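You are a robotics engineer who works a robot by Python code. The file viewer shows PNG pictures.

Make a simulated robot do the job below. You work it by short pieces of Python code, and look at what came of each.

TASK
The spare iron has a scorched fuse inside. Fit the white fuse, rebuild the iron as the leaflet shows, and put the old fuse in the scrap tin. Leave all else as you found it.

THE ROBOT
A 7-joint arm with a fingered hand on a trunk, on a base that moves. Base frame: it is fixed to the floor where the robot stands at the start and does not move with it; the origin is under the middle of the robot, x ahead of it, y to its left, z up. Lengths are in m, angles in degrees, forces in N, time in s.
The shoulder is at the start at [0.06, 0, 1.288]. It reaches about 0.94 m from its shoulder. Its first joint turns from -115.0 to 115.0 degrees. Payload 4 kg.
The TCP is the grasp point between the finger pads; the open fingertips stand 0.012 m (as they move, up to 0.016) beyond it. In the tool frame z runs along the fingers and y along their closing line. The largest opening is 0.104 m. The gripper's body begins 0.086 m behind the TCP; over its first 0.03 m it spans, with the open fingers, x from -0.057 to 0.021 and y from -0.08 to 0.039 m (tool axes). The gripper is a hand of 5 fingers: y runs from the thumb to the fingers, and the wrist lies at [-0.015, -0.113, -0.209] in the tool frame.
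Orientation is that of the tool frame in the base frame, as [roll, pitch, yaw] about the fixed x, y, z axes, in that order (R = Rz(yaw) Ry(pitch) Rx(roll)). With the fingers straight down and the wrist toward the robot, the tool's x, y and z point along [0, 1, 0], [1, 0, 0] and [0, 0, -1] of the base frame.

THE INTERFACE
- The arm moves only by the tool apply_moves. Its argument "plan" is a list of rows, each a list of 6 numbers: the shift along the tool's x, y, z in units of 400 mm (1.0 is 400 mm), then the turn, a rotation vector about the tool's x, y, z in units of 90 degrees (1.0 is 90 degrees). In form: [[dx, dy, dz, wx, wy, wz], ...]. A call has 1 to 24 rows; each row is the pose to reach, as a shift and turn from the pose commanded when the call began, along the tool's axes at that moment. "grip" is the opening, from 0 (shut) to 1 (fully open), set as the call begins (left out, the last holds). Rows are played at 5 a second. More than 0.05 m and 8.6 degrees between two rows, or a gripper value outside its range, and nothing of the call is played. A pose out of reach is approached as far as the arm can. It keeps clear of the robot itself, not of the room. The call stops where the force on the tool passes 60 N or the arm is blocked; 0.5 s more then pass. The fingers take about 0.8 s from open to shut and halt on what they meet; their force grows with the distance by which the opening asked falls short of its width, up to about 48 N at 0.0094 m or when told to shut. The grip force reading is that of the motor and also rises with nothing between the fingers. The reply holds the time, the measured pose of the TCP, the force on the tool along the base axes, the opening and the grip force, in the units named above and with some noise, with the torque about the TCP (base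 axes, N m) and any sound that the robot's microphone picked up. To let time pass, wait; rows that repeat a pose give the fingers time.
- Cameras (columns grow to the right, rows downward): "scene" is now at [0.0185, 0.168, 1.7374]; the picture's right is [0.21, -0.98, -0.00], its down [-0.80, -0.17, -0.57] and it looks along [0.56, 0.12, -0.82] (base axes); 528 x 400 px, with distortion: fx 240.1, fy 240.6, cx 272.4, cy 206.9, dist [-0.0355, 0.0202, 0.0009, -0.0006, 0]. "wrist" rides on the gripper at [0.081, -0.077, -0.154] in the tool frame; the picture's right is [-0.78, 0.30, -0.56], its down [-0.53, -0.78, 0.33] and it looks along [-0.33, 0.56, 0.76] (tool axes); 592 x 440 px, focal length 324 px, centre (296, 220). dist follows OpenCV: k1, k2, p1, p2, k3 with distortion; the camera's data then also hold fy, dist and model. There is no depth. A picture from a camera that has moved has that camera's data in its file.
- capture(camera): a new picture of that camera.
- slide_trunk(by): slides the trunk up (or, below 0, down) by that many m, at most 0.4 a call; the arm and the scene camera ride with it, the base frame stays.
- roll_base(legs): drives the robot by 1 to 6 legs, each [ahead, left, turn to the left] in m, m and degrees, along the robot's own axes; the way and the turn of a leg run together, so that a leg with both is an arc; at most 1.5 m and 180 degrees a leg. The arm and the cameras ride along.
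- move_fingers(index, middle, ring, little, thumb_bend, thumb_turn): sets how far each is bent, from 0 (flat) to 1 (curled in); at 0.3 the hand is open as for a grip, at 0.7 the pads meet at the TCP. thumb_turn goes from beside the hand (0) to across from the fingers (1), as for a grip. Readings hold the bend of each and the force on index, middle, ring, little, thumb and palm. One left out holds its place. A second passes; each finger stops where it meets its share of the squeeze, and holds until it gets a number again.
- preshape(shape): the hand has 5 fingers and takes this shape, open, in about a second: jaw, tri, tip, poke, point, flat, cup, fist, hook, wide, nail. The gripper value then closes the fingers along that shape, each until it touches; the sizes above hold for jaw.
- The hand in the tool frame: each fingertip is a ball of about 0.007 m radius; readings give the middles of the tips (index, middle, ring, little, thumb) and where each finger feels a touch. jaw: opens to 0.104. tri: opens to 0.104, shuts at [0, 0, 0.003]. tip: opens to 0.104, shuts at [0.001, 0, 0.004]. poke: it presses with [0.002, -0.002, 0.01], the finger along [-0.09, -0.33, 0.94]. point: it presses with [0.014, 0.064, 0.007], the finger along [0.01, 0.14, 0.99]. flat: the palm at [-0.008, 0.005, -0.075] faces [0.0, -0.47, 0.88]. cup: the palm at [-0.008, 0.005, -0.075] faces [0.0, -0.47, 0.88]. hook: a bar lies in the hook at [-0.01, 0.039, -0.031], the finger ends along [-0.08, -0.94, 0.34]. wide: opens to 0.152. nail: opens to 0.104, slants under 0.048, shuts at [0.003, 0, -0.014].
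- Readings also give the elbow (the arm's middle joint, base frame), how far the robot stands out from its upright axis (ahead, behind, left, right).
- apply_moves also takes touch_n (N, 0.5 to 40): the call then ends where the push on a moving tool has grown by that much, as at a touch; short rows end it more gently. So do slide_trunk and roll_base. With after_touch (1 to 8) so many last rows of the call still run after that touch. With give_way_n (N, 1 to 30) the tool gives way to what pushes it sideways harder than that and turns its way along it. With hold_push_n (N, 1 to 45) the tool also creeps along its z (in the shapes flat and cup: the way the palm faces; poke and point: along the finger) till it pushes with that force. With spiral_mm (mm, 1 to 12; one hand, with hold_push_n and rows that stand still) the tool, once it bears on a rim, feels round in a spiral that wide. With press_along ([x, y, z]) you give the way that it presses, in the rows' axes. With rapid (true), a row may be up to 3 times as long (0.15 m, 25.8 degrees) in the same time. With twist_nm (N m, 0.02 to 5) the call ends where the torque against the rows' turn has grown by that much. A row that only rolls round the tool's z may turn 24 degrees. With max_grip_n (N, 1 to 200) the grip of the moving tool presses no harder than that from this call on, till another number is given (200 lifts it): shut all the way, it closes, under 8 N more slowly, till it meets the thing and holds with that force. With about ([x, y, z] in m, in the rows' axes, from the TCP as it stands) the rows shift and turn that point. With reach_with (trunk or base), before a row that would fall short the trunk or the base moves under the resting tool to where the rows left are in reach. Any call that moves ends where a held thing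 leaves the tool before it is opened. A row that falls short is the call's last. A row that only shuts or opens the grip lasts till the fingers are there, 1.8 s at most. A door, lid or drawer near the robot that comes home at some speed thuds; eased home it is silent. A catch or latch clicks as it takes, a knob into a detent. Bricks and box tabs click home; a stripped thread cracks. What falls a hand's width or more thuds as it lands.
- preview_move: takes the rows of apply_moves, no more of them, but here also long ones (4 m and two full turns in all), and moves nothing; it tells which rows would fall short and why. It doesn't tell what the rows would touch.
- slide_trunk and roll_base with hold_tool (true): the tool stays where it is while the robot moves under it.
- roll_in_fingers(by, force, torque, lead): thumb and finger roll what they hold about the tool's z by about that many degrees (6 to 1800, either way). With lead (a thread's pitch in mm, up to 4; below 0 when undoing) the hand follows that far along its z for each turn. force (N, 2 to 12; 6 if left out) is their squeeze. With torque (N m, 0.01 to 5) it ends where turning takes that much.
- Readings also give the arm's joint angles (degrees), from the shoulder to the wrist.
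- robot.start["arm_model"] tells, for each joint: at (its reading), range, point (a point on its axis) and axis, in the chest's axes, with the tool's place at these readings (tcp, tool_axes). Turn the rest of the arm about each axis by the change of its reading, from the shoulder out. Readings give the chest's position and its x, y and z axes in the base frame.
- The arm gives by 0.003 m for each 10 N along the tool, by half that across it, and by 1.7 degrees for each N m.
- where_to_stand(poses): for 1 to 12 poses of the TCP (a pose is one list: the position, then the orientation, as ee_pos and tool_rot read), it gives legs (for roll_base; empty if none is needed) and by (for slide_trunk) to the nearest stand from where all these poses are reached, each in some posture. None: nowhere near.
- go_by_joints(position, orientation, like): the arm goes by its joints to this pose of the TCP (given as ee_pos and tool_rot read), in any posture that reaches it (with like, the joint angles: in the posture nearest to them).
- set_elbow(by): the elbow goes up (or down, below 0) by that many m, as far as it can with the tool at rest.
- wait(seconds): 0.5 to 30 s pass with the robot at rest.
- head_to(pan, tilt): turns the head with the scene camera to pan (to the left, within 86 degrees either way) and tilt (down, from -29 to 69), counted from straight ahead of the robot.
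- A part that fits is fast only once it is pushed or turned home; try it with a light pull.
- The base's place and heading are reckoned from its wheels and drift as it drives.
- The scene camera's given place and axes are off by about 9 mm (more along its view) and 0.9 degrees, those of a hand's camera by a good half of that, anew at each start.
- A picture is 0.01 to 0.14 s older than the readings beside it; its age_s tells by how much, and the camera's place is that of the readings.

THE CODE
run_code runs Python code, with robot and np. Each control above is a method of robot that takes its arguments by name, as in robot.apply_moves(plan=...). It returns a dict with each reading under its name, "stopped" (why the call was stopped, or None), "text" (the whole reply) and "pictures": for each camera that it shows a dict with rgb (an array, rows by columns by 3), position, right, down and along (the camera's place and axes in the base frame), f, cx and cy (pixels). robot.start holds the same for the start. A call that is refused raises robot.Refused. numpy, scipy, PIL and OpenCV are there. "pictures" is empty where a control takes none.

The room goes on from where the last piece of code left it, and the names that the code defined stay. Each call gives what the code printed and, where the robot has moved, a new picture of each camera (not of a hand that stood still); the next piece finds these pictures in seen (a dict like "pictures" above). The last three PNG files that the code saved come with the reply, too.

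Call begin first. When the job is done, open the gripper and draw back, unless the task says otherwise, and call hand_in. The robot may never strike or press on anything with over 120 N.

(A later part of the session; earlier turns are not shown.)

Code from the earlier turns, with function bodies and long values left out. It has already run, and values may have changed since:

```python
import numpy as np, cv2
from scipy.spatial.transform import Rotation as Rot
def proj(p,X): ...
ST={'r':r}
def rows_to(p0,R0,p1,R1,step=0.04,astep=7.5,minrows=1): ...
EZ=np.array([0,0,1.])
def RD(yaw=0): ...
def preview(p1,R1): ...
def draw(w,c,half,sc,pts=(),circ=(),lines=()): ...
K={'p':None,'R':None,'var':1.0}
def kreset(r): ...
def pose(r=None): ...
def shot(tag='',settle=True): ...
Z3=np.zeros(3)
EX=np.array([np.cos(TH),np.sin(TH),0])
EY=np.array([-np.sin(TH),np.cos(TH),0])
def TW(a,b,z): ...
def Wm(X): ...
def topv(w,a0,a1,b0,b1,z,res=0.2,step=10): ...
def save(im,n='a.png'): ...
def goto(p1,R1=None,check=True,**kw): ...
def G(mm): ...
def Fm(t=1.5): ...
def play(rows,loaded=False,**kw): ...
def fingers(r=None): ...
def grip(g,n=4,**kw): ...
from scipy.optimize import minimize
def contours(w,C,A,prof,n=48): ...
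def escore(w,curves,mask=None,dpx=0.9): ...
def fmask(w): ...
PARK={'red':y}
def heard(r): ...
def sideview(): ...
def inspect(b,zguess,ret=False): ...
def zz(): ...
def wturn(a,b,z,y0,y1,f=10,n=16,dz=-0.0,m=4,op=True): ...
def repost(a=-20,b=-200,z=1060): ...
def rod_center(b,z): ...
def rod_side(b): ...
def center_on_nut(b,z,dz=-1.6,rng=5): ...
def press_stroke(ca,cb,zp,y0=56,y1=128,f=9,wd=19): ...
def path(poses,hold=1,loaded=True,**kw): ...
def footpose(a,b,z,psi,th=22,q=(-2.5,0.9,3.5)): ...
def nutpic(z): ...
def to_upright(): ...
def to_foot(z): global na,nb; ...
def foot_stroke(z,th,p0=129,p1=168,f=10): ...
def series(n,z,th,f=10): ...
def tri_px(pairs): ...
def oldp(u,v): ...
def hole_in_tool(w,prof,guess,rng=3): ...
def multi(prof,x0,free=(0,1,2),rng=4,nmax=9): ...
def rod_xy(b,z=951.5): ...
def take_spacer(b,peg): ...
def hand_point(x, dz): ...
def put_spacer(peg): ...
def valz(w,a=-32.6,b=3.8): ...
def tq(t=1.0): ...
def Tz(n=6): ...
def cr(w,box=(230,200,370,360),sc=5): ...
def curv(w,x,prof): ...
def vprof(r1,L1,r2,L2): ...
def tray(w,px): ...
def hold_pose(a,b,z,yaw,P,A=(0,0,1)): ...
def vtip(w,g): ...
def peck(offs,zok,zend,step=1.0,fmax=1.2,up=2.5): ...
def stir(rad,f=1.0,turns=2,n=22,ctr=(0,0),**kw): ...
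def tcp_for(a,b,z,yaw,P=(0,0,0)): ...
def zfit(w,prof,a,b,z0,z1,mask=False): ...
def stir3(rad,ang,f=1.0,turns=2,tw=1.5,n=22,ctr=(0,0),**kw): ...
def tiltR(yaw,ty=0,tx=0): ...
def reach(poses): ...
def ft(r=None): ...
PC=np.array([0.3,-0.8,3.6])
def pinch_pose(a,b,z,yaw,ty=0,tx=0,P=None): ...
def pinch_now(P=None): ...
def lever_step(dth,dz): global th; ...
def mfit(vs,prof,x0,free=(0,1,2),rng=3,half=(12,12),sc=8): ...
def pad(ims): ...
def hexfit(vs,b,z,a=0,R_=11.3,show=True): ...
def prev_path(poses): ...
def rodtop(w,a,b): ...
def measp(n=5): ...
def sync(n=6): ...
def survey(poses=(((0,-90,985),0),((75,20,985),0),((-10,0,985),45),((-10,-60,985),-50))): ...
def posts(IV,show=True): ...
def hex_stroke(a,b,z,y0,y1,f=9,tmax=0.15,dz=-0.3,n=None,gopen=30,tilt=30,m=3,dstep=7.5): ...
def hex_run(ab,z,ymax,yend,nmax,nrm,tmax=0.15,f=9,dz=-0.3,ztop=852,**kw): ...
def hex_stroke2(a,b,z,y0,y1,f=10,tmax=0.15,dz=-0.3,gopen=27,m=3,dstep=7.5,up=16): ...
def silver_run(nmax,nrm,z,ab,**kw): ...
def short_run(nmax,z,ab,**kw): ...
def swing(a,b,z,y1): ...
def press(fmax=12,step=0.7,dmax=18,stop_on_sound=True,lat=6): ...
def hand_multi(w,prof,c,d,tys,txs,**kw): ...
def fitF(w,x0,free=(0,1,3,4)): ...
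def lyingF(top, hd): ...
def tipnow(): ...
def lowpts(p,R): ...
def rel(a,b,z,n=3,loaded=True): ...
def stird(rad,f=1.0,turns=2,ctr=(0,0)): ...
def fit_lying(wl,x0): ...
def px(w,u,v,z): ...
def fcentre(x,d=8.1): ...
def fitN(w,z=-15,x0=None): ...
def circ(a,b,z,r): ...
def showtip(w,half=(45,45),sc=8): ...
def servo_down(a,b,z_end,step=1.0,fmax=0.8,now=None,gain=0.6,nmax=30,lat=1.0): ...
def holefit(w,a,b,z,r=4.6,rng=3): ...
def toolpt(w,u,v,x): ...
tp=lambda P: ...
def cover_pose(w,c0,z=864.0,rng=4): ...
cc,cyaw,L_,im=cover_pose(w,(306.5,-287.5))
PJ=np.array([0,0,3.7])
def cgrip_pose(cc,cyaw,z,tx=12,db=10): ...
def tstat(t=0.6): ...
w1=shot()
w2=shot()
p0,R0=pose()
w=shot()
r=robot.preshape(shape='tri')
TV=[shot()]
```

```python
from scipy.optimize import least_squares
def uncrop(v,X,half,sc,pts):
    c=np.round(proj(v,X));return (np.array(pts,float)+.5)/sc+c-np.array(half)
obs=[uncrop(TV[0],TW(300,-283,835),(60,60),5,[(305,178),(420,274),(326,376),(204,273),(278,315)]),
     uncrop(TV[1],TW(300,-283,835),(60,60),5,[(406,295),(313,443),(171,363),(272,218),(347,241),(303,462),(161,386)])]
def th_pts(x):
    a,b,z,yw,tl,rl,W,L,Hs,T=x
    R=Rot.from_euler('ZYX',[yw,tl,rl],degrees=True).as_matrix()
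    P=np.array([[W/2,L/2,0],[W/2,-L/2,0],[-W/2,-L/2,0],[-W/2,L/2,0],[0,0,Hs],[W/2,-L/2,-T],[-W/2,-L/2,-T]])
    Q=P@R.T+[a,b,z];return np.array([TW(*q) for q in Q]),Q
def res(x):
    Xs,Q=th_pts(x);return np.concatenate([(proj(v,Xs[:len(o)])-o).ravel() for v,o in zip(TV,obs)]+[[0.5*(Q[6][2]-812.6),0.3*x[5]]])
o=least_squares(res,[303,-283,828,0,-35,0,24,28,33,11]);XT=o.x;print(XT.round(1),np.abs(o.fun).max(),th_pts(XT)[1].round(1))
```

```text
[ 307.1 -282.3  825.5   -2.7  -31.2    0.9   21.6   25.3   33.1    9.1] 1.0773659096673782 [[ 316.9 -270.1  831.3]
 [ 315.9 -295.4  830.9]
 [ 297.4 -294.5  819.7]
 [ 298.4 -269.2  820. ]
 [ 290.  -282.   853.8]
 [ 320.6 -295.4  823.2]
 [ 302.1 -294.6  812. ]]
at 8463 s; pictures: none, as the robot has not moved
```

```python
r=robot.preshape(shape='tip');ST['r']=r;grip(G(38),n=3);fingers()
def th_curves(x):
    a,b,z,yw,tl,rl,W,L,Hs,T=x
    R=Rot.from_euler('ZYX',[yw,tl,rl],degrees=True).as_matrix()
    f=lambda P:np.array([TW(*q) for q in np.array(P)@R.T+[a,b,z]])
    C=np.array([[W/2,L/2,0],[W/2,-L/2,0],[-W/2,-L/2,0],[-W/2,L/2,0],[W/2,L/2,0]])
    return [f(np.linspace(C[i],C[i+1],14)) for i in range(4)],f([[0,0,0],[0,0,Hs]]),f(C-[0,0,T])
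def th_show(w,x,half=(45,45),sc=6):
    c4,sh,bt=th_curves(x)
    return draw(w,proj(w,TW(*x[:3])),half,sc,lines=[(proj(w,Q),(255,0,255)) for Q in c4+[sh,bt]])
def th_fit(wl,x0,free=(0,1),rng=2):
    x=np.array(x0,float);free=list(free);ms=[fmask(w) for w in wl]
    S=lambda x:sum(escore(w,th_curves(x)[0],m) for w,m in zip(wl,ms))
    e=np.eye(10)
    best=max((S(x+da*e[0]+db*e[1]),da,db) for da in np.arange(-rng,rng+.1,0.5) for db in np.arange(-rng,rng+.1,0.5));x[:2]+=best[1:]
    def f(v):
        y=x.copy();y[free]=v;return -S(y)
    sc_=np.array([.4,.4,.4,2,2,2,.4,.4,.4,.4])[free]
    o=minimize(f,x[free],method='Nelder-Mead',options=dict(initial_simplex=np.vstack([x[free],x[free]+np.diag(sc_)]),xatol=0.02,fatol=0.01));x[free]=o.x
    return x
def th_pinch(x,d=3.3):
    R=Rot.from_euler('ZYX',x[3:6],degrees=True).as_matrix();return np.array(x[:3])-d*R[:,2]
q=th_pinch(XT);n_=np.array([-np.sin(np.radians(38)),0,np.cos(np.radians(38))])
goto(*pinch_pose(*(q+n_*60),87.3,-44),v=False);sync(4);wa=shot()
goto(*pinch_pose(*(q+n_*20),87.3,-44),v=False,step=0.01);sync(4);wb=shot()
X2=th_fit([wb],XT,free=(0,1,3));print(X2.round(1),th_fit([wa],XT,free=(0,1,3)).round(1),th_fit(TV+[wa,wb],XT,free=(0,1,2,3,4,6,7)).round(1))
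save(np.hstack([th_show(wa,X2),th_show(wb,X2)]),'a.png')
```

```text
tips [[0.0, 25.1, 5.0], [-8.6, -3.7, -47.1], [0.2, -27.0, 2.8]] w 0.0398 g 0.1 [0.1, 0.1, 0.0, 0.0, 0.0, 0.0] []
[ 309.6 -280.6  825.5   -3.   -31.2    0.9   21.6   25.3   33.1    9.1] [ 310.9 -281.8  825.5    0.8  -31.2    0.9   21.6   25.3   33.1    9.1] [ 306.3 -282.9  827.1   -1.4  -30.6    0.9   21.3   25.6   33.1    9.1]
at 8473 s; pictures: scene, wrist, a.png
```

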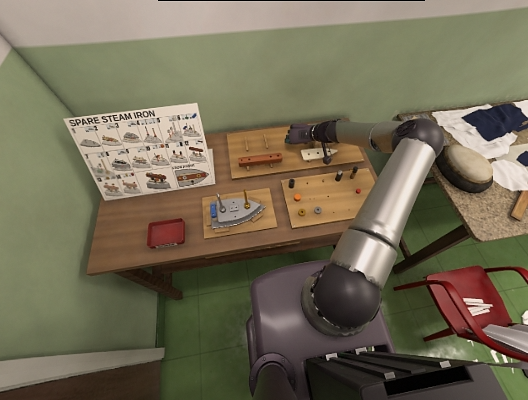

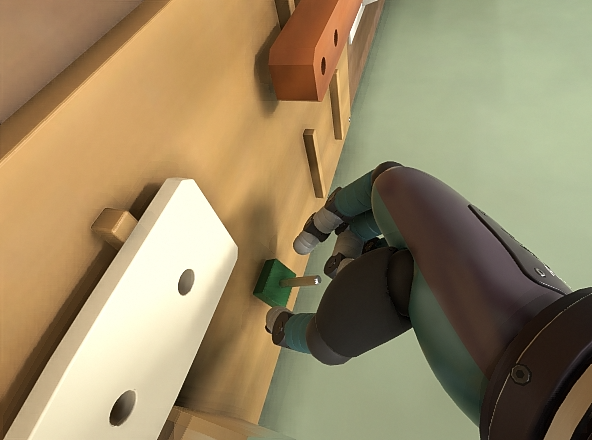

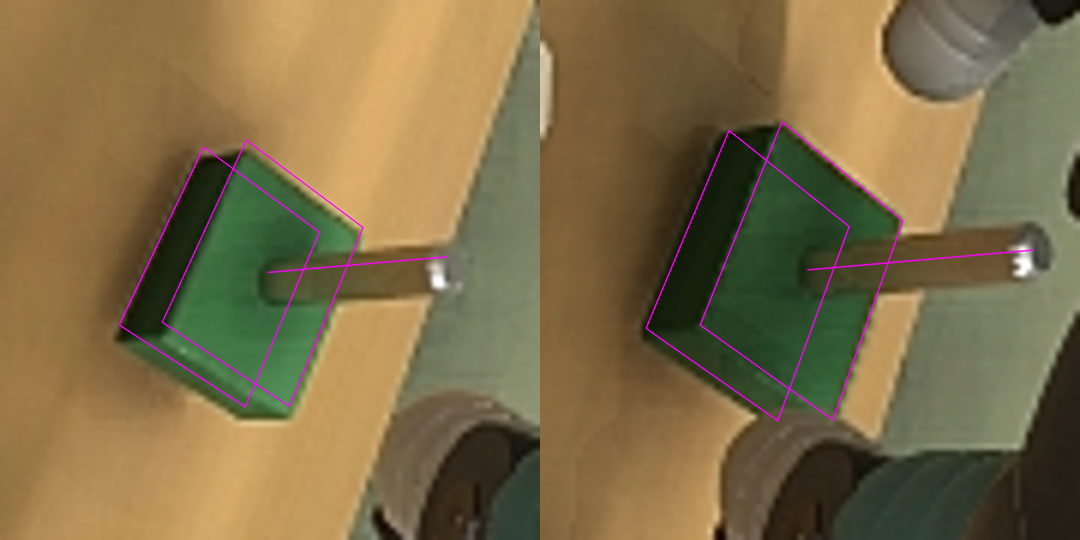

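```python
XT=np.array([306.3,-282.9,826.9,-1.6,-30.8,0,21.6,25.8,33,10.2])
X2=th_fit([wb],XT,free=(0,1));print(X2.round(1))
X3=(X2+XT)/2;q=th_pinch(X3,4.0);print(q)
goto(*pinch_pose(*(q+n_*6),88.4,-44),v=False,step=0.006);sync(4);print(pinch_now(),Fm(0.5))
goto(*pinch_pose(*q,88.4,-44),v=False,step=0.003);sync(4);print(pinch_now(),Fm(0.5))
e=q-pinch_now()
if np.linalg.norm(e)>0.7: rel(*e,loaded=False);sync(4);print(pinch_now(),Fm(0.5))
wc=shot()
grip(G(14),n=7,max_grip_n=8);fingers();print(Fm(0.6))
rel(0,0,3);rel(0,0,10,loaded=False);sync(3);fingers();print(Fm(1))
wd=shot();save(np.hstack([th_show(wc,X3),cr(wd,(255,225,345,315),6)]),'a.png')
```

```text
[ 305.5 -282.8  826.9   -1.6  -30.8    0.    21.6   25.8   33.    10.2]
[ 307.9267 -282.9115  823.4642]
[ 303.9 -283.1  831.1] [-1.39 -0.07  5.1 ]
[ 308.3 -282.4  827.6] [ 0.14 -0.18  0.44]
[ 308.7 -282.6  821.8] [-1.15  0.89  9.52]
  grip stop: stopped in row 6: the held thing left the tool; the commanded pose is now the measured one
  tips [[2.1, 5.3, 1.8], [-9.4, -2.0, -58.6], [1.5, -6.7, -0.3]] w 0.0141 g 8.2 [0.0, 0.1, 0.0, 0.1, 0.0, 0.0] ['stopped in row 6: the held thing left the tool; the commanded pose is now the measured one']
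[ 0.26 -0.51  1.23]
  tips [[0.3, 14.5, 4.5], [-7.9, -4.1, -47.4], [-0.1, -14.9, 3.4]] w 0.0115 g 0.1 [0.0, 0.0, 0.0, 0.0, 0.0, 0.0] []
[-0.04 -0.08  0.09]
at 8493 s; pictures: scene, wrist, a.png
```

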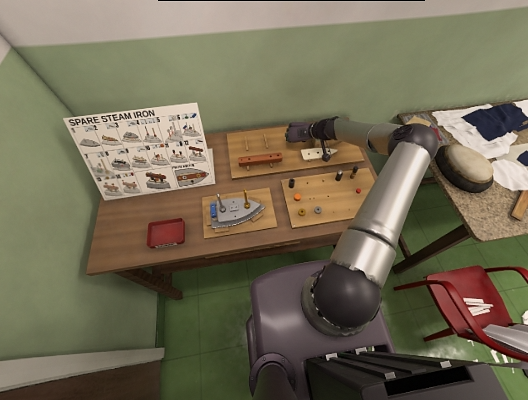

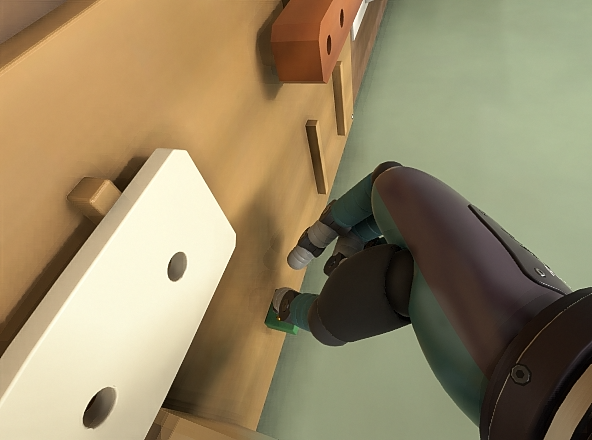

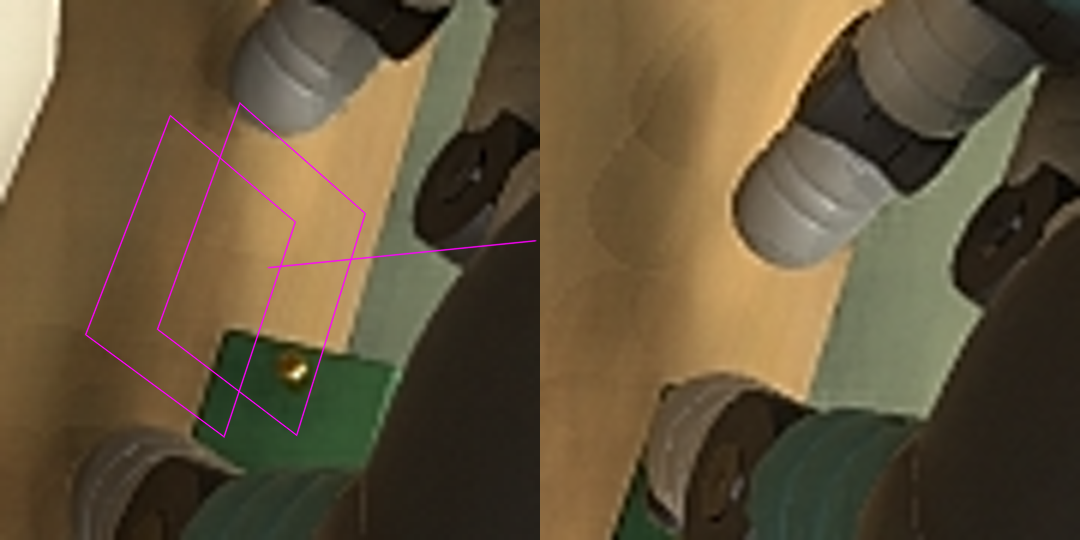

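```python
grip(G(38),n=3)
goto(*pinch_pose(300,-283,880,88,-44),v=False,step=0.012)
goto(*pinch_pose(345,-290,900,90,-25),v=False);sync(4);TV=[shot()]
goto(TW(325,-370,930),RD(10),v=False);sync(4);TV.append(shot())
save(np.hstack([draw(v,proj(v,TW(330,-300,820)),(70,70),5) for v in TV]),'a.png')
save(topv(TV[1],260,400,-380,-240,823,res=0.2,step=10),'b.png')
```

```text
at 8509 s; pictures: scene, wrist, a.png, b.png
```

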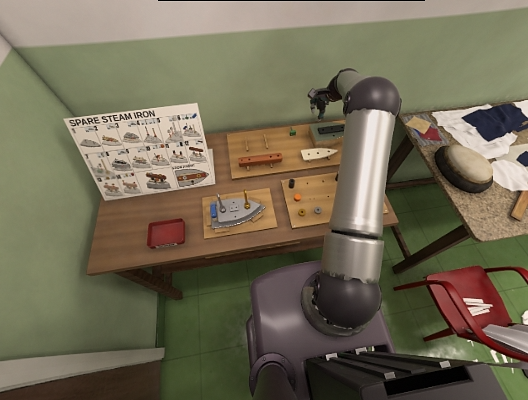

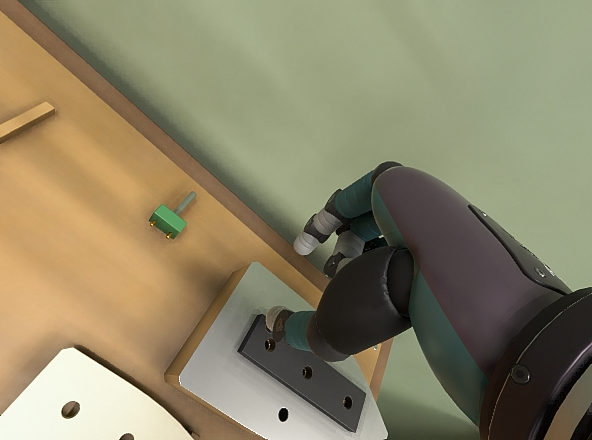

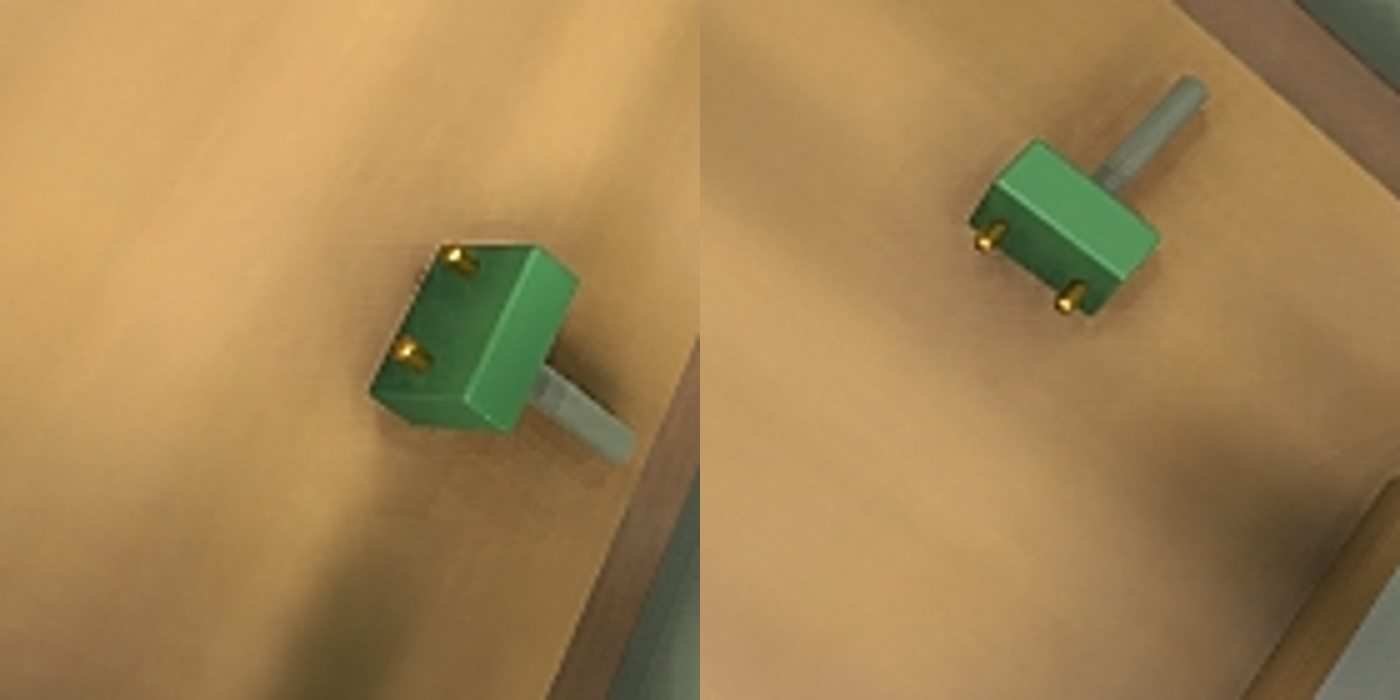

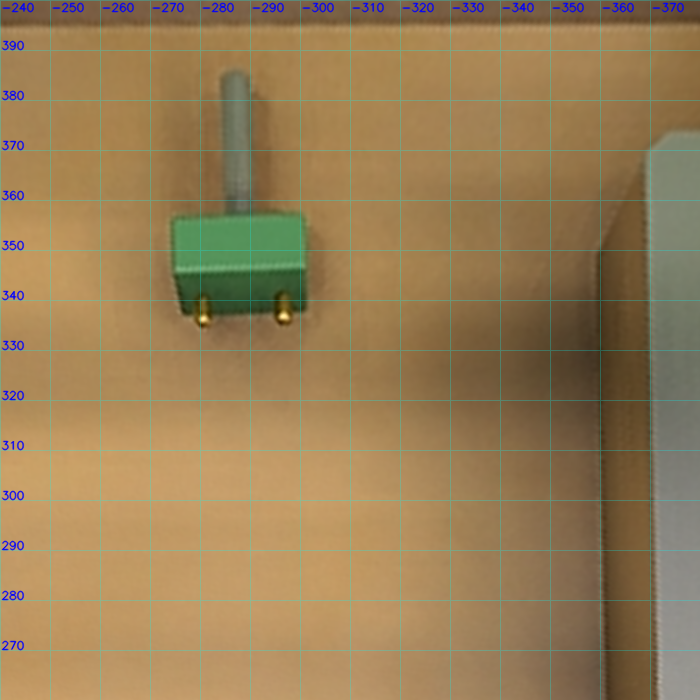

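```python
def th_edges(x):
    a,b,z,yw,tl,rl,W,L,Hs,T=x
    R=Rot.from_euler('ZYX',[yw,tl,rl],degrees=True).as_matrix()
    return R,np.array([a,b,z]),W,L,Hs,T
def th_vis(w,x,shaft=True,pins=True):
    """visible edges of the block, shaft and pins as seen from w"""
    R,o,W,L,Hs,T=th_edges(x);cam=R.T@(Wm(np.array(w['position']))-o)
    f=lambda P:np.array([TW(*q) for q in np.array(P)@R.T+o])
    lo=np.array([-W/2,-L/2,-T]);hi=np.array([W/2,L/2,0]);out=[]
    visf=lambda ax,s:(cam[ax]>hi[ax]) if s else (cam[ax]<lo[ax])
    for ax in range(3):
        u,v=[k for k in range(3) if k!=ax]
        for su in(0,1):
            for sv in(0,1):
                if visf(u,su) or visf(v,sv):
                    p=np.zeros((2,3));p[:,u]=(lo,hi)[su][u];p[:,v]=(lo,hi)[sv][v];p[:,ax]=[lo[ax]+.8,hi[ax]-.8]
                    out.append(f(np.linspace(p[0],p[1],max(5,int((hi[ax]-lo[ax])/1.6)))))
    A=(f([[0,0,1000]])-f([[0,0,0]]))[0]
    if shaft: out+=contours(w,f([[0,0,0]])[0],A,[('side',2.8,12,Hs-1)])
    if pins and cam[2]<-T+25:
        for s in(-8,8): out+=contours(w,f([[0,s,-T]])[0],A,[('side',2.0,-2.5,-6.5)])
    return out
def th_show(w,x,half=(45,45),sc=6):
    return draw(w,proj(w,TW(*x[:3])),half,sc,lines=[(proj(w,Q),(255,0,255)) for Q in th_vis(w,x)])
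def th_fit(wl,x0,free=(0,1),rng=2,mask=True):
    x=np.array(x0,float);free=list(free);ms=[fmask(w) if mask else None for w in wl]
    S=lambda x:sum(escore(w,th_vis(w,x),m) for w,m in zip(wl,ms))
    e=np.eye(10)
    if rng: best=max((S(x+da*e[0]+db*e[1]),da,db) for da in np.arange(-rng,rng+.1,0.67) for db in np.arange(-rng,rng+.1,0.67));x[:2]+=best[1:]
    def f(v):
        y=x.copy();y[free]=v;return -S(y)
    sc_=np.array([.4,.4,.4,2,2,2,.4,.4,.4,.4])[free]
    o=minimize(f,x[free],method='Nelder-Mead',options=dict(initial_simplex=np.vstack([x[free],x[free]+np.diag(sc_)]),xatol=0.03,fatol=0.02));x[free]=o.x
    return x
XL=np.array([351.5,-287.5,823.5,1.5,90,0,21.8,25.8,33,10.2])
XLs=[th_fit([v],XL,free=(0,1,3),rng=3) for v in TV];print(np.round(XLs,1))
save(np.hstack([th_show(v,x_) for v,x_ in zip(TV,XLs)]),'a.png')
print('pick',[ (ty,preview(*pinch_pose(346,-287,824,91,ty))[:12]) for ty in(-20,-25,-30,-35)])
print('iron',[ (ty,preview(*pinch_pose(0,4,850,90,ty))[:200]) for ty in(35,-65)])
for yw in(-45,-70,-90): print('put',yw,preview(*pinch_pose(25,-330,824,yw,-30))[:150])
```

```text
[[ 350.8 -288.5  823.5    3.    90.     0.    21.8   25.8   33.    10.2]
 [ 351.2 -288.1  823.5    2.2   90.     0.    21.8   25.8   33.    10.2]]
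pick [(-20, 'would fall s'), (-25, 'every row is'), (-30, 'every row is'), (-35, 'every row is')]
iron [(35, 'every row is in reach\nfingertips at the last pose, as now bent (base frame): [[0.735, 0.295, 0.847], [0.762, 0.257, 0.885], [0.779, 0.25, 0.882], [0.792, 0.246, 0.881], [0.723, 0.243, 0.848]]'), (-65, 'every row is in reach\nfingertips at the last pose, as now bent (base frame): [[0.735, 0.295, 0.848], [0.686, 0.276, 0.877], [0.685, 0.273, 0.896], [0.684, 0.273, 0.909], [0.722, 0.244, 0.849]]')]
put -45 every row is in reach
fingertips at the last pose, as now bent (base frame): [[0.687, -0.085, 0.822], [0.687, -0.049, 0.871], [0.676, -0.052, 0.886], 
put -70 every row is in reach
fingertips at the last pose, as now bent (base frame): [[0.676, -0.088, 0.822], [0.691, -0.056, 0.871], [0.68, -0.054, 0.886], [
put -90 every row is in reach
fingertips at the last pose, as now bent (base frame): [[0.666, -0.087, 0.822], [0.691, -0.063, 0.871], [0.682, -0.057, 0.886],
at 8509 s; pictures: scene, wrist, a.png
```

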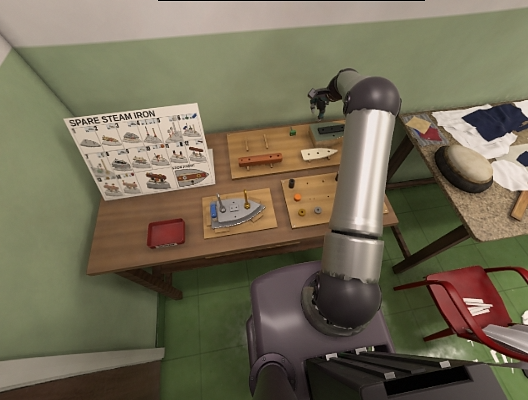

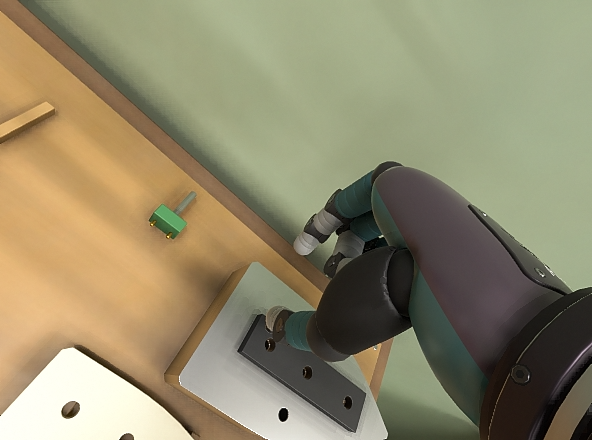

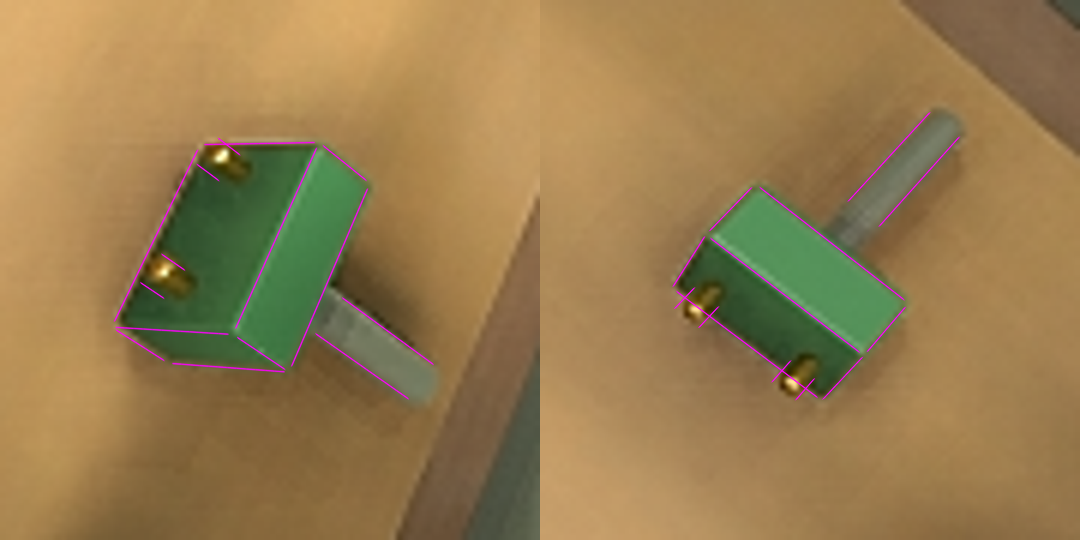

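```python
def appr(q,yaw,ty,tx=0,P=None,step=3.0,fmax=1.2,tol=0.5,nmax=25,v=True,R=None):
    """guarded straight approach of tool point P to table point q"""
    P=PC if P is None else np.array(P);q=np.array(q,float);R=tiltR(yaw,ty,tx) if R is None else R
    F0=Fm(0.5);log=[];why='count'
    for i in range(nmax):
        t=pinch_now(P);e=q-t;n=np.linalg.norm(e)
        if n<tol: why='there';break
        tgt=t+e*min(1,step/n);p0,R0=pose()
        d,w_,_=rows_to(p0,R0,TW(*tgt)-R@P/1000,R);r=play([(d,w_)]*3,loaded=True);h=heard(r)
        F=Fm(0.5);h+=heard(ST['r']);sync(3 if n<2*step else 2);log.append('%s%s%s'%(pinch_now(P),F.round(1),h or ''))
        if np.linalg.norm(F-F0)>fmax or h: why='force';break
        if n<step and np.linalg.norm(q-pinch_now(P))<max(tol,0.8): why='there';break
    if v: print('  appr',why,' '.join(log[-6:]))
    return why
q=np.array([346,-288.5,824.3])
goto(*pinch_pose(335,-288.5,890,92.5,-28),v=False)
goto(*pinch_pose(346,-288.5,845,92.5,-28),v=False,step=0.012);sync(4);wa=shot()
X2=th_fit([wa],XLs[1],free=(0,1,3));print(X2.round(1));save(th_show(wa,X2),'a.png')
q[:2]=(q[:2]+X2[:2]-[5.1,0.2])/2
why=appr(q,92.5,-28)
if why=='there':
    grip(G(14),n=7,max_grip_n=8);fingers();print(Fm(0.6))
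    rel(0,0,3);rel(0,0,10,loaded=False);sync(3);fingers();print(Fm(1))
wd=shot();save(cr(wd,(245,215,355,325),6),'b.png')
```

```text
[ 352.5 -288.9  823.5    1.4   90.     0.    21.8   25.8   33.    10.2]
  appr there [ 347.1 -289.9  836.9][-0.1  0.3 -0.2] [ 346.5 -289.1  834.1][-0.2 -0.1 -0.2] [ 344.7 -288.4  830. ][-0.1 -0.  -0. ] [ 347.6 -288.1  827.5][-0.1 -0.   0.1] [ 346.7 -289.5  825. ][-0.3 -0.1 -0.6] [ 346.5 -288.6  824. ][ 0.4  0.6 -0.2]
  tips [[0.2, 17.5, 3.2], [-8.1, -3.2, -57.4], [-0.4, -18.6, 2.3]] w 0.0213 g 8.0 [7.5, 0.1, 0.0, 0.1, 7.5, 0.1] ['touch: [[0.0001, 0.0124, 0.0034], -, -, -, [0.0004, -0.0133, 0.003]]']
[ 0.37 -0.    0.12]
  tips [[0.2, 17.5, 3.2], [-8.1, -3.2, -57.4], [-0.4, -18.6, 2.3]] w 0.0213 g 8.4 [7.5, 0.0, 0.0, 0.0, 7.5, 0.1] ['touch: [[-0.0004, 0.0125, 0.0044], -, -, -, [-0.0004, -0.0135, 0.0028]]']
[ 0.01 -0.2  -0.13]
at 8542 s; pictures: scene, wrist, a.png, b.png
```

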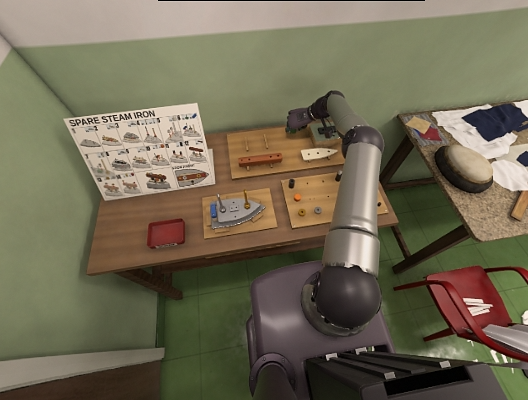

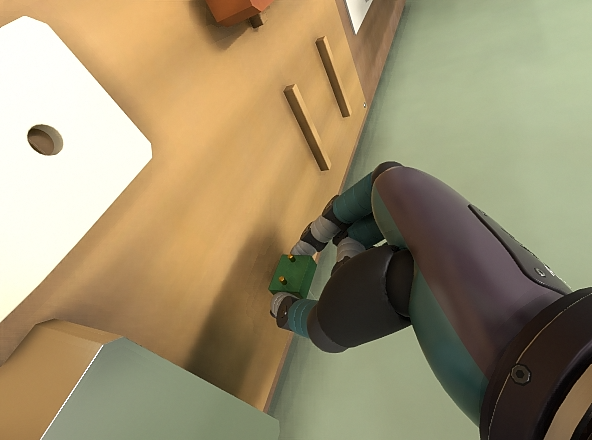

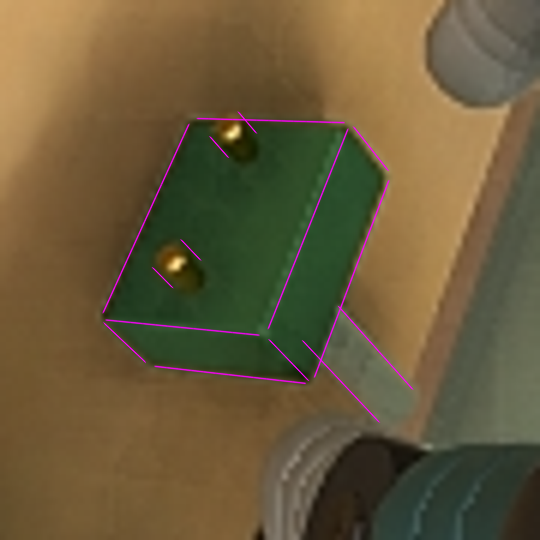

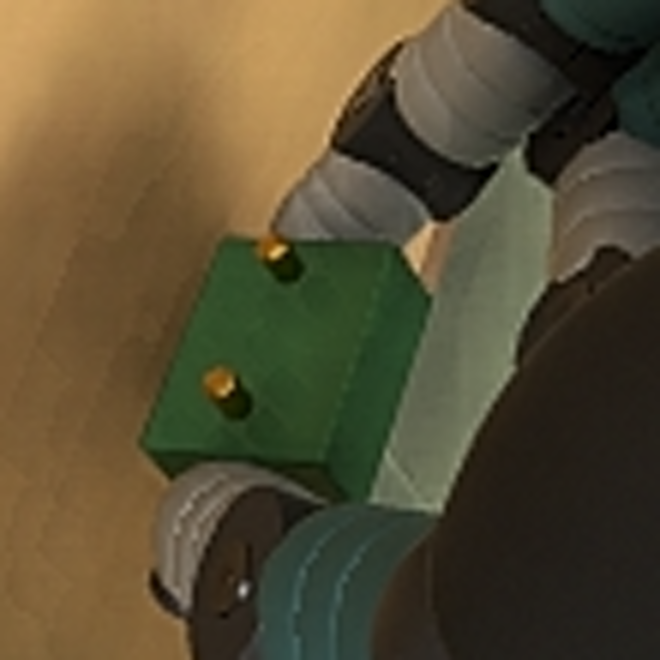

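```python
goto(*pinch_pose(335,-288.5,900,92,-28),v=False,step=0.015)
goto(*pinch_pose(150,-300,950,90,-28),v=False,step=0.025);fingers()
r=robot.slide_trunk(by=0.10,hold_tool=True);kreset(r);ST['r']=r;print(r['stopped'],r['chest position'],r['joint angles'])
for yw in(90,70,50):
    print('pick2',yw,prev_path([pinch_pose(38,-325,880,yw,-45),pinch_pose(38,-325,824,yw,-55)])[:200])
for y1 in(-90,-110,-130):
    ps=[pinch_pose(60,-310,950,yw,-28) for yw in np.linspace(90,y1,12)[1:]]+[pinch_pose(38,-325,824,y1,-28)]
    print('put',y1,prev_path(ps)[:300])
```

```text
tips [[0.2, 17.5, 3.2], [-8.1, -3.2, -57.4], [-0.4, -18.6, 2.3]] w 0.0213 g 7.7 [7.5, 0.0, 0.0, 0.0, 7.5, 0.1] ['touch: [[0.0002, 0.0127, 0.0036], -, -, -, [-0.0002, -0.0136, 0.0034]]']
None [0.2541, 0.1751, 1.2374] [49.5, 63.2, 36.2, 89.0, 23.6, 35.7, -151.4]
pick2 90 every row is in reach
pick2 70 every row is in reach
pick2 50 every row is in reach
put -90 every row is in reach
put -110 every row is in reach
put -130 every row is in reach
at 8548 s; pictures: scene, wrist
```

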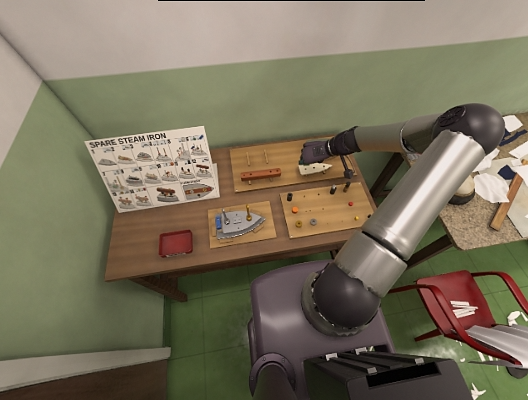

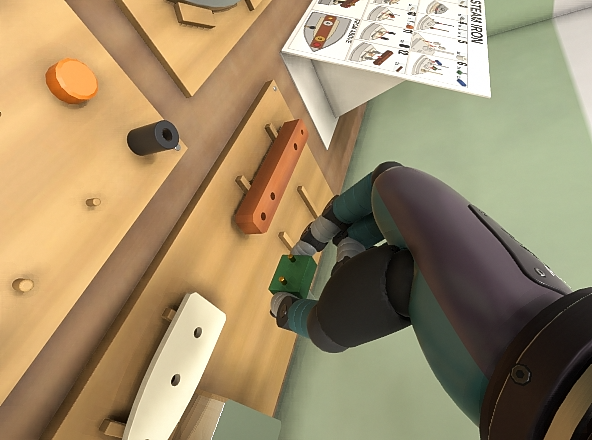

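```python
goto(*pinch_pose(60,-310,950,90,-28),v=False,step=0.025)
ps=[pinch_pose(60,-310,950,yw,-28) for yw in np.linspace(90,-105,29)[1:]]
path(ps[:14],hold=1,loaded=False);path(ps[14:],hold=2,loaded=False);sync(3);fingers();print(ST['r']['joint angles'],ST['r']['elbow'])
goto(*pinch_pose(38,-325,836,-105,-28),v=False,step=0.012);sync(4);wa=shot()
why=appr((38,-325,821.5),-105,-28,step=1.5,fmax=0.9);fingers()
```

```text
tips [[0.2, 17.5, 3.2], [-8.1, -3.2, -57.4], [0.7, -17.5, 1.7]] w 0.0225 g 8.6 [7.2, 0.1, 0.1, 0.1, 7.2, 0.0] ['touch: [[0.0008, 0.0137, 0.0029], -, -, -, [0.0003, -0.0124, 0.0028]]']
[28.9, 74.7, 49.2, 74.0, 110.3, -101.9, -53.2] [0.5557, -0.0723, 1.3342]
  appr force [  39.2 -326.5  829.2][-0.1  0.1 -0.3] [  38.3 -326.   828.6][ 0.  -0.3 -0.2] [  37.7 -325.1  827.5][ 0.1  0.  -0.4] [  38.1 -324.9  825.4][-0.5 -0.3 -0.4] [  38.2 -324.   824.5][ 0.1 -0.3 -0.3] [  37.9 -325.7  824.1][0.2 0.5 2.2]
  tips [[0.2, 17.5, 3.2], [-8.1, -3.2, -57.4], [-0.1, -18.3, 3.3]] w 0.0215 g 8.1 [7.0, 0.0, 0.0, 0.1, 7.5, 0.0] ['touch: [[-0.0001, 0.0139, 0.0046], -, -, -, [0.0006, -0.0118, 0.0032]]']
at 8584 s; pictures: scene, wrist
```

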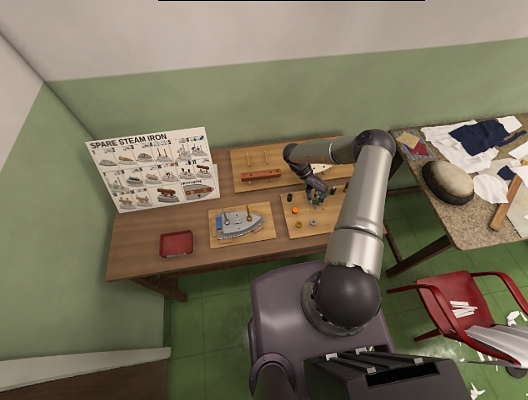

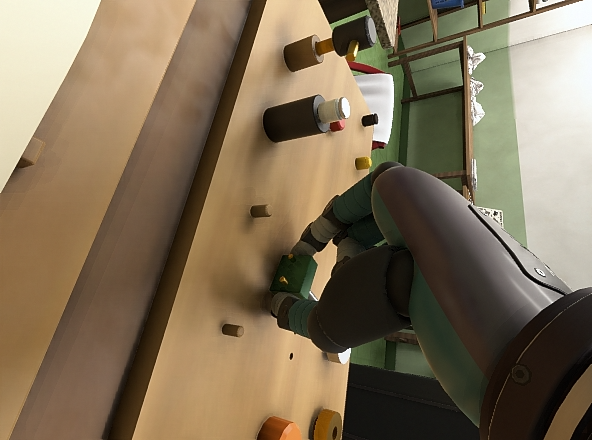

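```python
grip(G(38),n=4);rel(0,0,10,loaded=False)
goto(*pinch_pose(60,-310,950,-105,-28),v=False,step=0.025)
ps=[pinch_pose(60,-310,950,yw,ty) for yw,ty in zip(np.linspace(-105,0,16)[1:],np.linspace(-28,0,16)[1:])]
path(ps,hold=1,loaded=False)
repost()
IV=survey((((0,-90,985),0),((75,20,985),0),((-10,0,985),45)))
goto(*pinch_pose(5,4,985,90,35,-4),v=False);sync(4);IV.append(shot());print(ST['r']['joint angles'])
ims=[]
for b0 in(11.9,-4.1):
    y,im=mfit(IV,[('full',2.3,0)],(1,b0+1,843.5),free=(0,1),rng=3);print(y);ims.append(im)
y,im=mfit(IV,[('full',2.6,0)],(27,5,836),free=(0,1),rng=3);print(y)
save(np.vstack(ims),'a.png')
save(np.hstack([topv(v,-40,40,-60,60,843.5,res=0.2,step=10) for v in IV[::3]]),'b.png')
```

```text
None [59.1, 27.8, 62.6, 138.5, 59.6, -22.0, -73.5] [0.3545, 0.0031, 1.5521] [ -20.7 -198.7 1060.4]
[3.9, 62.0, 20.5, 81.8, 30.6, 66.8, -88.1]
[  1.16  10.89 843.5 ]
[  1.39  -4.95 843.5 ]
[ 28.11   3.5  836.  ]
at 8611 s; pictures: scene, wrist, a.png, b.png
```

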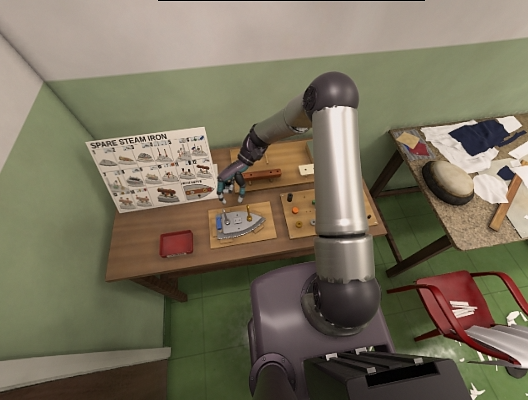

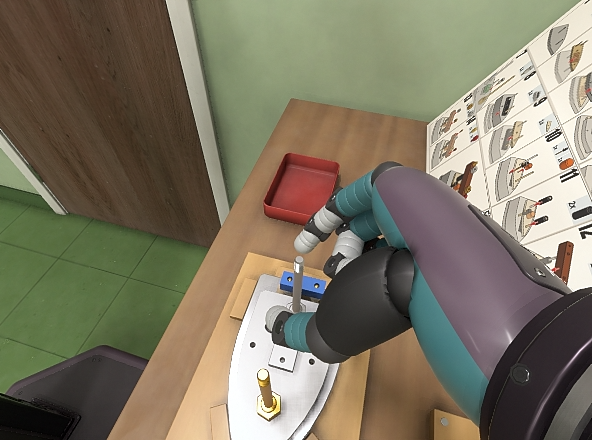

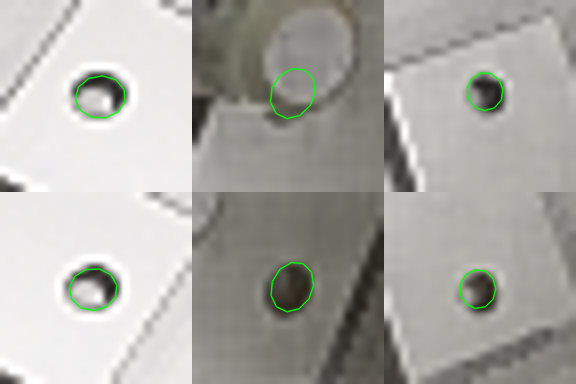

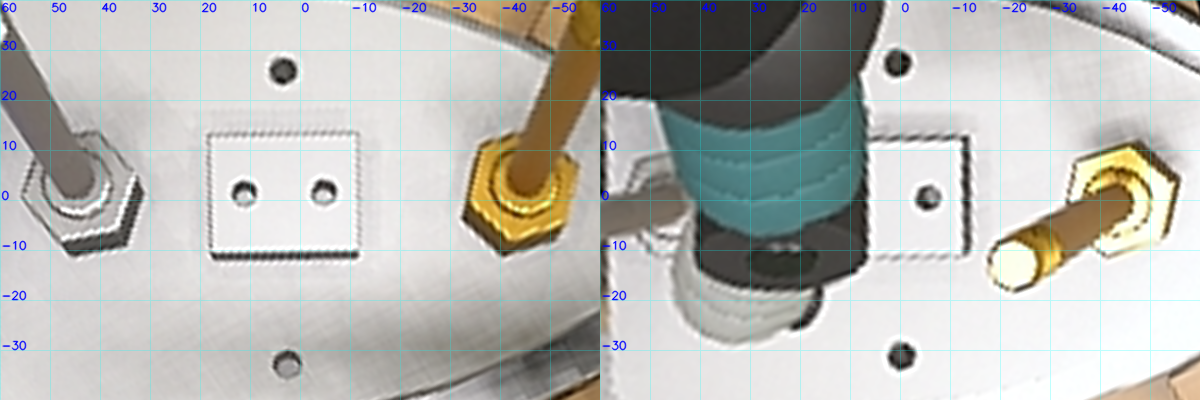

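```python
goto(TW(10,-100,1000),RD(75),v=False)
goto(TW(60,-335,905),RD(75),v=False);sync(4);TV=[shot()]
XL=np.array([33,-324.2,823.5,165,90,0,21.8,25.8,33,10.2])
X1=th_fit(TV,XL,free=(0,1,3),rng=3);print(X1.round(1))
hy=X1[3]-90
q=th_pinch(X1,4.2);print(q)
ps=[pinch_pose(q[0],q[1],z,hy,ty) for z,ty in((890,-8),(882,-16),(874,-24),(866,-32),(858,-40),(852,-48),(848,-55))]
print(prev_path(ps));path(ps,hold=2,loaded=False);sync(4);TV.append(shot());print(ST['r']['joint angles'],ST['r']['elbow'])
X2=th_fit(TV,X1,free=(0,1,2,3),rng=1);print(X2.round(1))
save(np.hstack([th_show(v,X2) for v in TV]),'a.png')
```

```text
[  33.5 -325.   823.5  162.3   90.     0.    21.8   25.8   33.    10.2]
[  37.5125 -326.2307  823.5   ]
every row is in reach
[98.1, 107.8, 50.7, 112.5, -17.2, -3.4, -173.6] [0.1815, -0.1446, 1.1349]
[  33.5 -325.1  823.9  162.7   90.     0.    21.8   25.8   33.    10.2]
at 8623 s; pictures: scene, wrist, a.png
```

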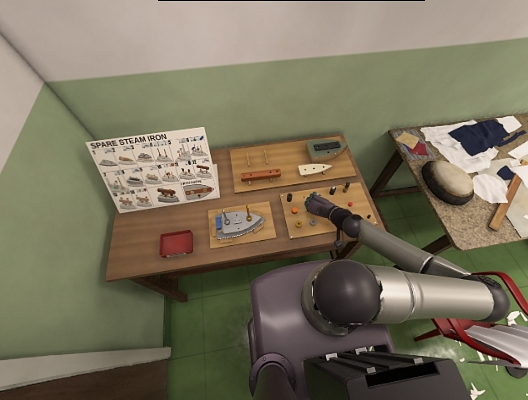

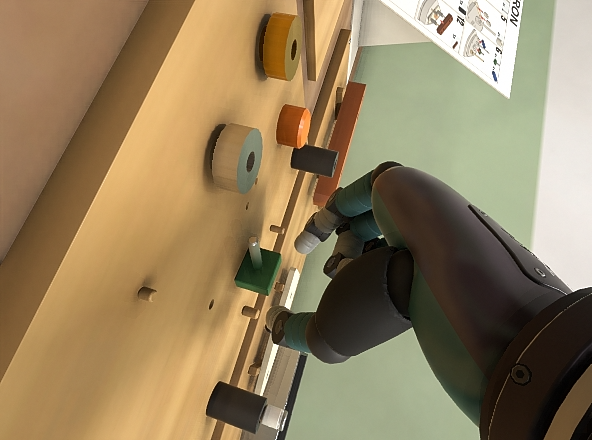

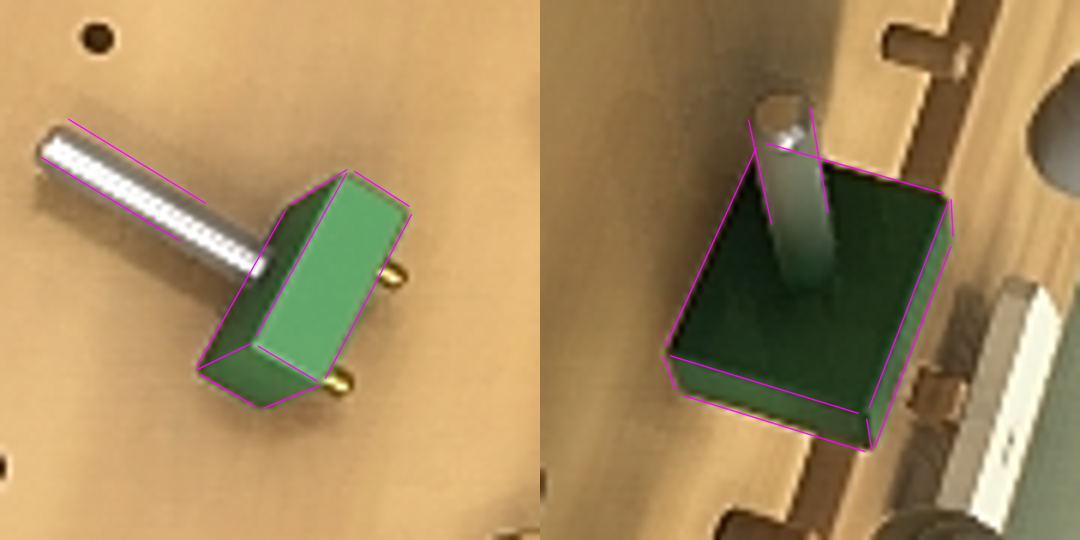

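```python
q=th_pinch(X2,4.2);hy=X2[3]-90
why=appr(q,hy,-55,step=4);
e=q-pinch_now()
if why=='there' and np.linalg.norm(e)>0.6: why=appr(q,hy,-55,tol=0.4)
if why=='there':
    grip(G(14),n=7,max_grip_n=10);fingers();print(Fm(0.6))
    rel(0,0,3);rel(0,0,12,loaded=False);sync(3);fingers();print(Fm(1))
wd=shot();save(cr(wd,(245,205,355,315),6),'b.png')
```

```text
appr there [  36.6 -326.6  831.7][-0.1 -0.2 -0.2] [  37.2 -325.7  826.8][-0.1 -0.   0.3] [  39.2 -326.5  824.4][ 0.2 -0.2  0.1] [  35.6 -326.9  824.1][ 0.1 -0.5  0.2] [  38.8 -326.3  823. ][ 0.4  0.2 -0. ] [  37.4 -326.9  824.2][-0.1 -0.1 -0.1]
  appr there [  38.2 -325.7  823.9][-0.   0.2 -0.4] [  36.  -326.6  824.2][-0.1 -0.  -0.4] [  37.7 -326.   823.2][-0.3 -0.3  0.2] [  37.1 -325.5  825. ][ 0.2 -0.1 -0.1] [  37.3 -326.9  824. ][-0.  -0.2 -0.3]
  tips [[-0.4, 17.6, 2.3], [-8.2, -3.3, -58.4], [0.3, -19.5, 2.5]] w 0.0247 g 9.9 [7.9, 0.0, 0.1, 0.0, 7.9, 0.0] ['touch: [[-0.0001, 0.0127, 0.0031], -, -, -, [0.0003, -0.014, 0.0018]]']
[ 0.49 -0.    0.07]
  tips [[1.2, 18.1, 3.2], [-9.1, -2.1, -58.7], [1.4, -18.1, 1.9]] w 0.0251 g 10.1 [8.4, 0.1, 0.1, 0.0, 8.5, 0.0] ['touch: [[0.0009, 0.0125, 0.0041], -, -, -, [0.0015, -0.0126, 0.0021]]']
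[-0.21  0.37 -0.07]
at 8667 s; pictures: scene, wrist, b.png
```

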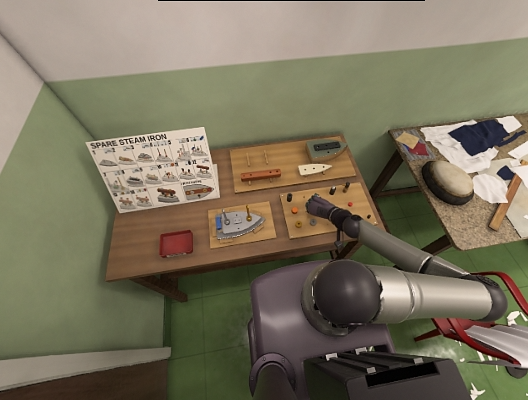

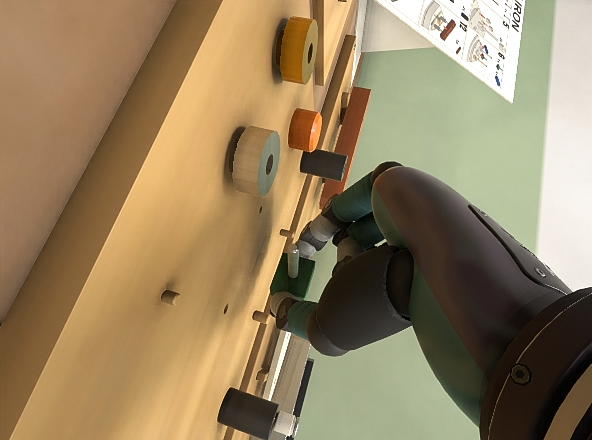

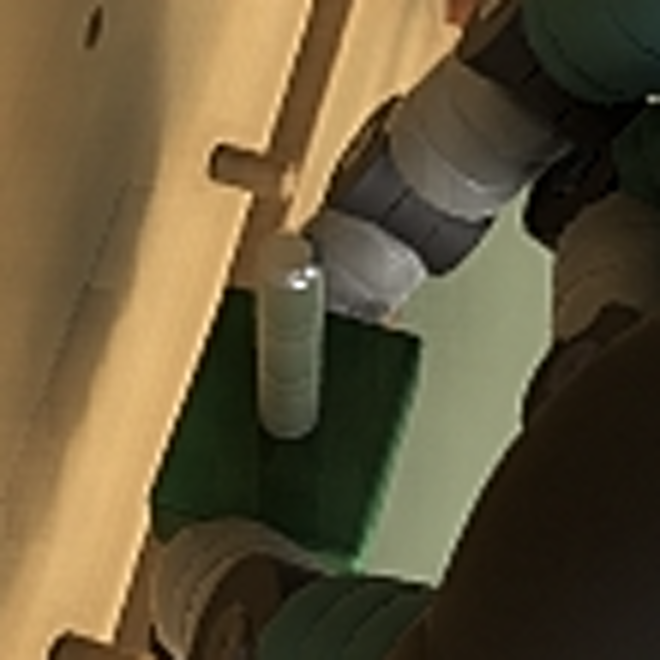

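```python
ps=[pinch_pose(37,-326,z,hy,ty) for z,ty in((850,-52),(865,-46),(880,-39),(895,-32),(910,-24),(925,-16),(940,-8),(955,0))]
path(ps,hold=1,loaded=False);fingers()
r=robot.slide_trunk(by=0.06,hold_tool=True);kreset(r);ST['r']=r
repost();fingers()
goto(*pinch_pose(70,-60,1000,90,35),v=False);sync(4);w=shot();fingers();print(ST['r']['joint angles'],ST['r']['elbow'])
pn=pinch_now()
XH=np.array([pn[0],pn[1],pn[2]+4.2,0,0,0,21.8,25.8,33,10.2])
X2=th_fit([w],XH,free=(0,1,3,4,5),rng=1.5);print(pn,X2.round(1))
save(th_show(w,X2,(55,55),8),'a.png');save(cr(w,(280,160,380,260),8),'b.png')
```

```text
tips [[1.2, 18.1, 3.2], [-9.1, -2.1, -58.7], [1.4, -18.1, 1.9]] w 0.0251 g 10.1 [8.3, 0.2, 0.0, 0.0, 8.2, 0.0] ['touch: [[0.001, 0.013, 0.0038], -, -, -, [0.0008, -0.0129, 0.0015]]']
None [54.4, 46.7, 56.3, 138.6, 41.3, -37.3, -65.9] [0.4011, -0.0793, 1.5414] [ -20.  -200.3 1060.7]
  tips [[1.2, 18.1, 3.2], [-9.1, -2.1, -58.7], [1.4, -18.1, 1.9]] w 0.0251 g 9.8 [8.1, 0.0, 0.0, 0.1, 8.2, 0.0] ['touch: [[0.0009, 0.0136, 0.0044], -, -, -, [0.0013, -0.0131, 0.0022]]']
  tips [[0.5, 16.6, 2.9], [-9.1, -2.1, -58.7], [0.2, -18.4, 1.9]] w 0.0244 g 9.8 [8.0, 0.0, 0.1, 0.0, 7.8, 0.0] ['touch: [[-0.0001, 0.0128, 0.0025], -, -, -, [-0.0002, -0.0138, 0.0014]]']
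[7.5, 74.1, 21.6, 62.3, 18.7, 76.2, -84.1] [0.6221, 0.0325, 1.3971]
[ 69.3 -58.1 999.5] [  70.   -57.6 1003.7    0.3    0.5    3.7   21.8   25.8   33.    10.2]
at 8681 s; pictures: scene, wrist, a.png, b.png
```

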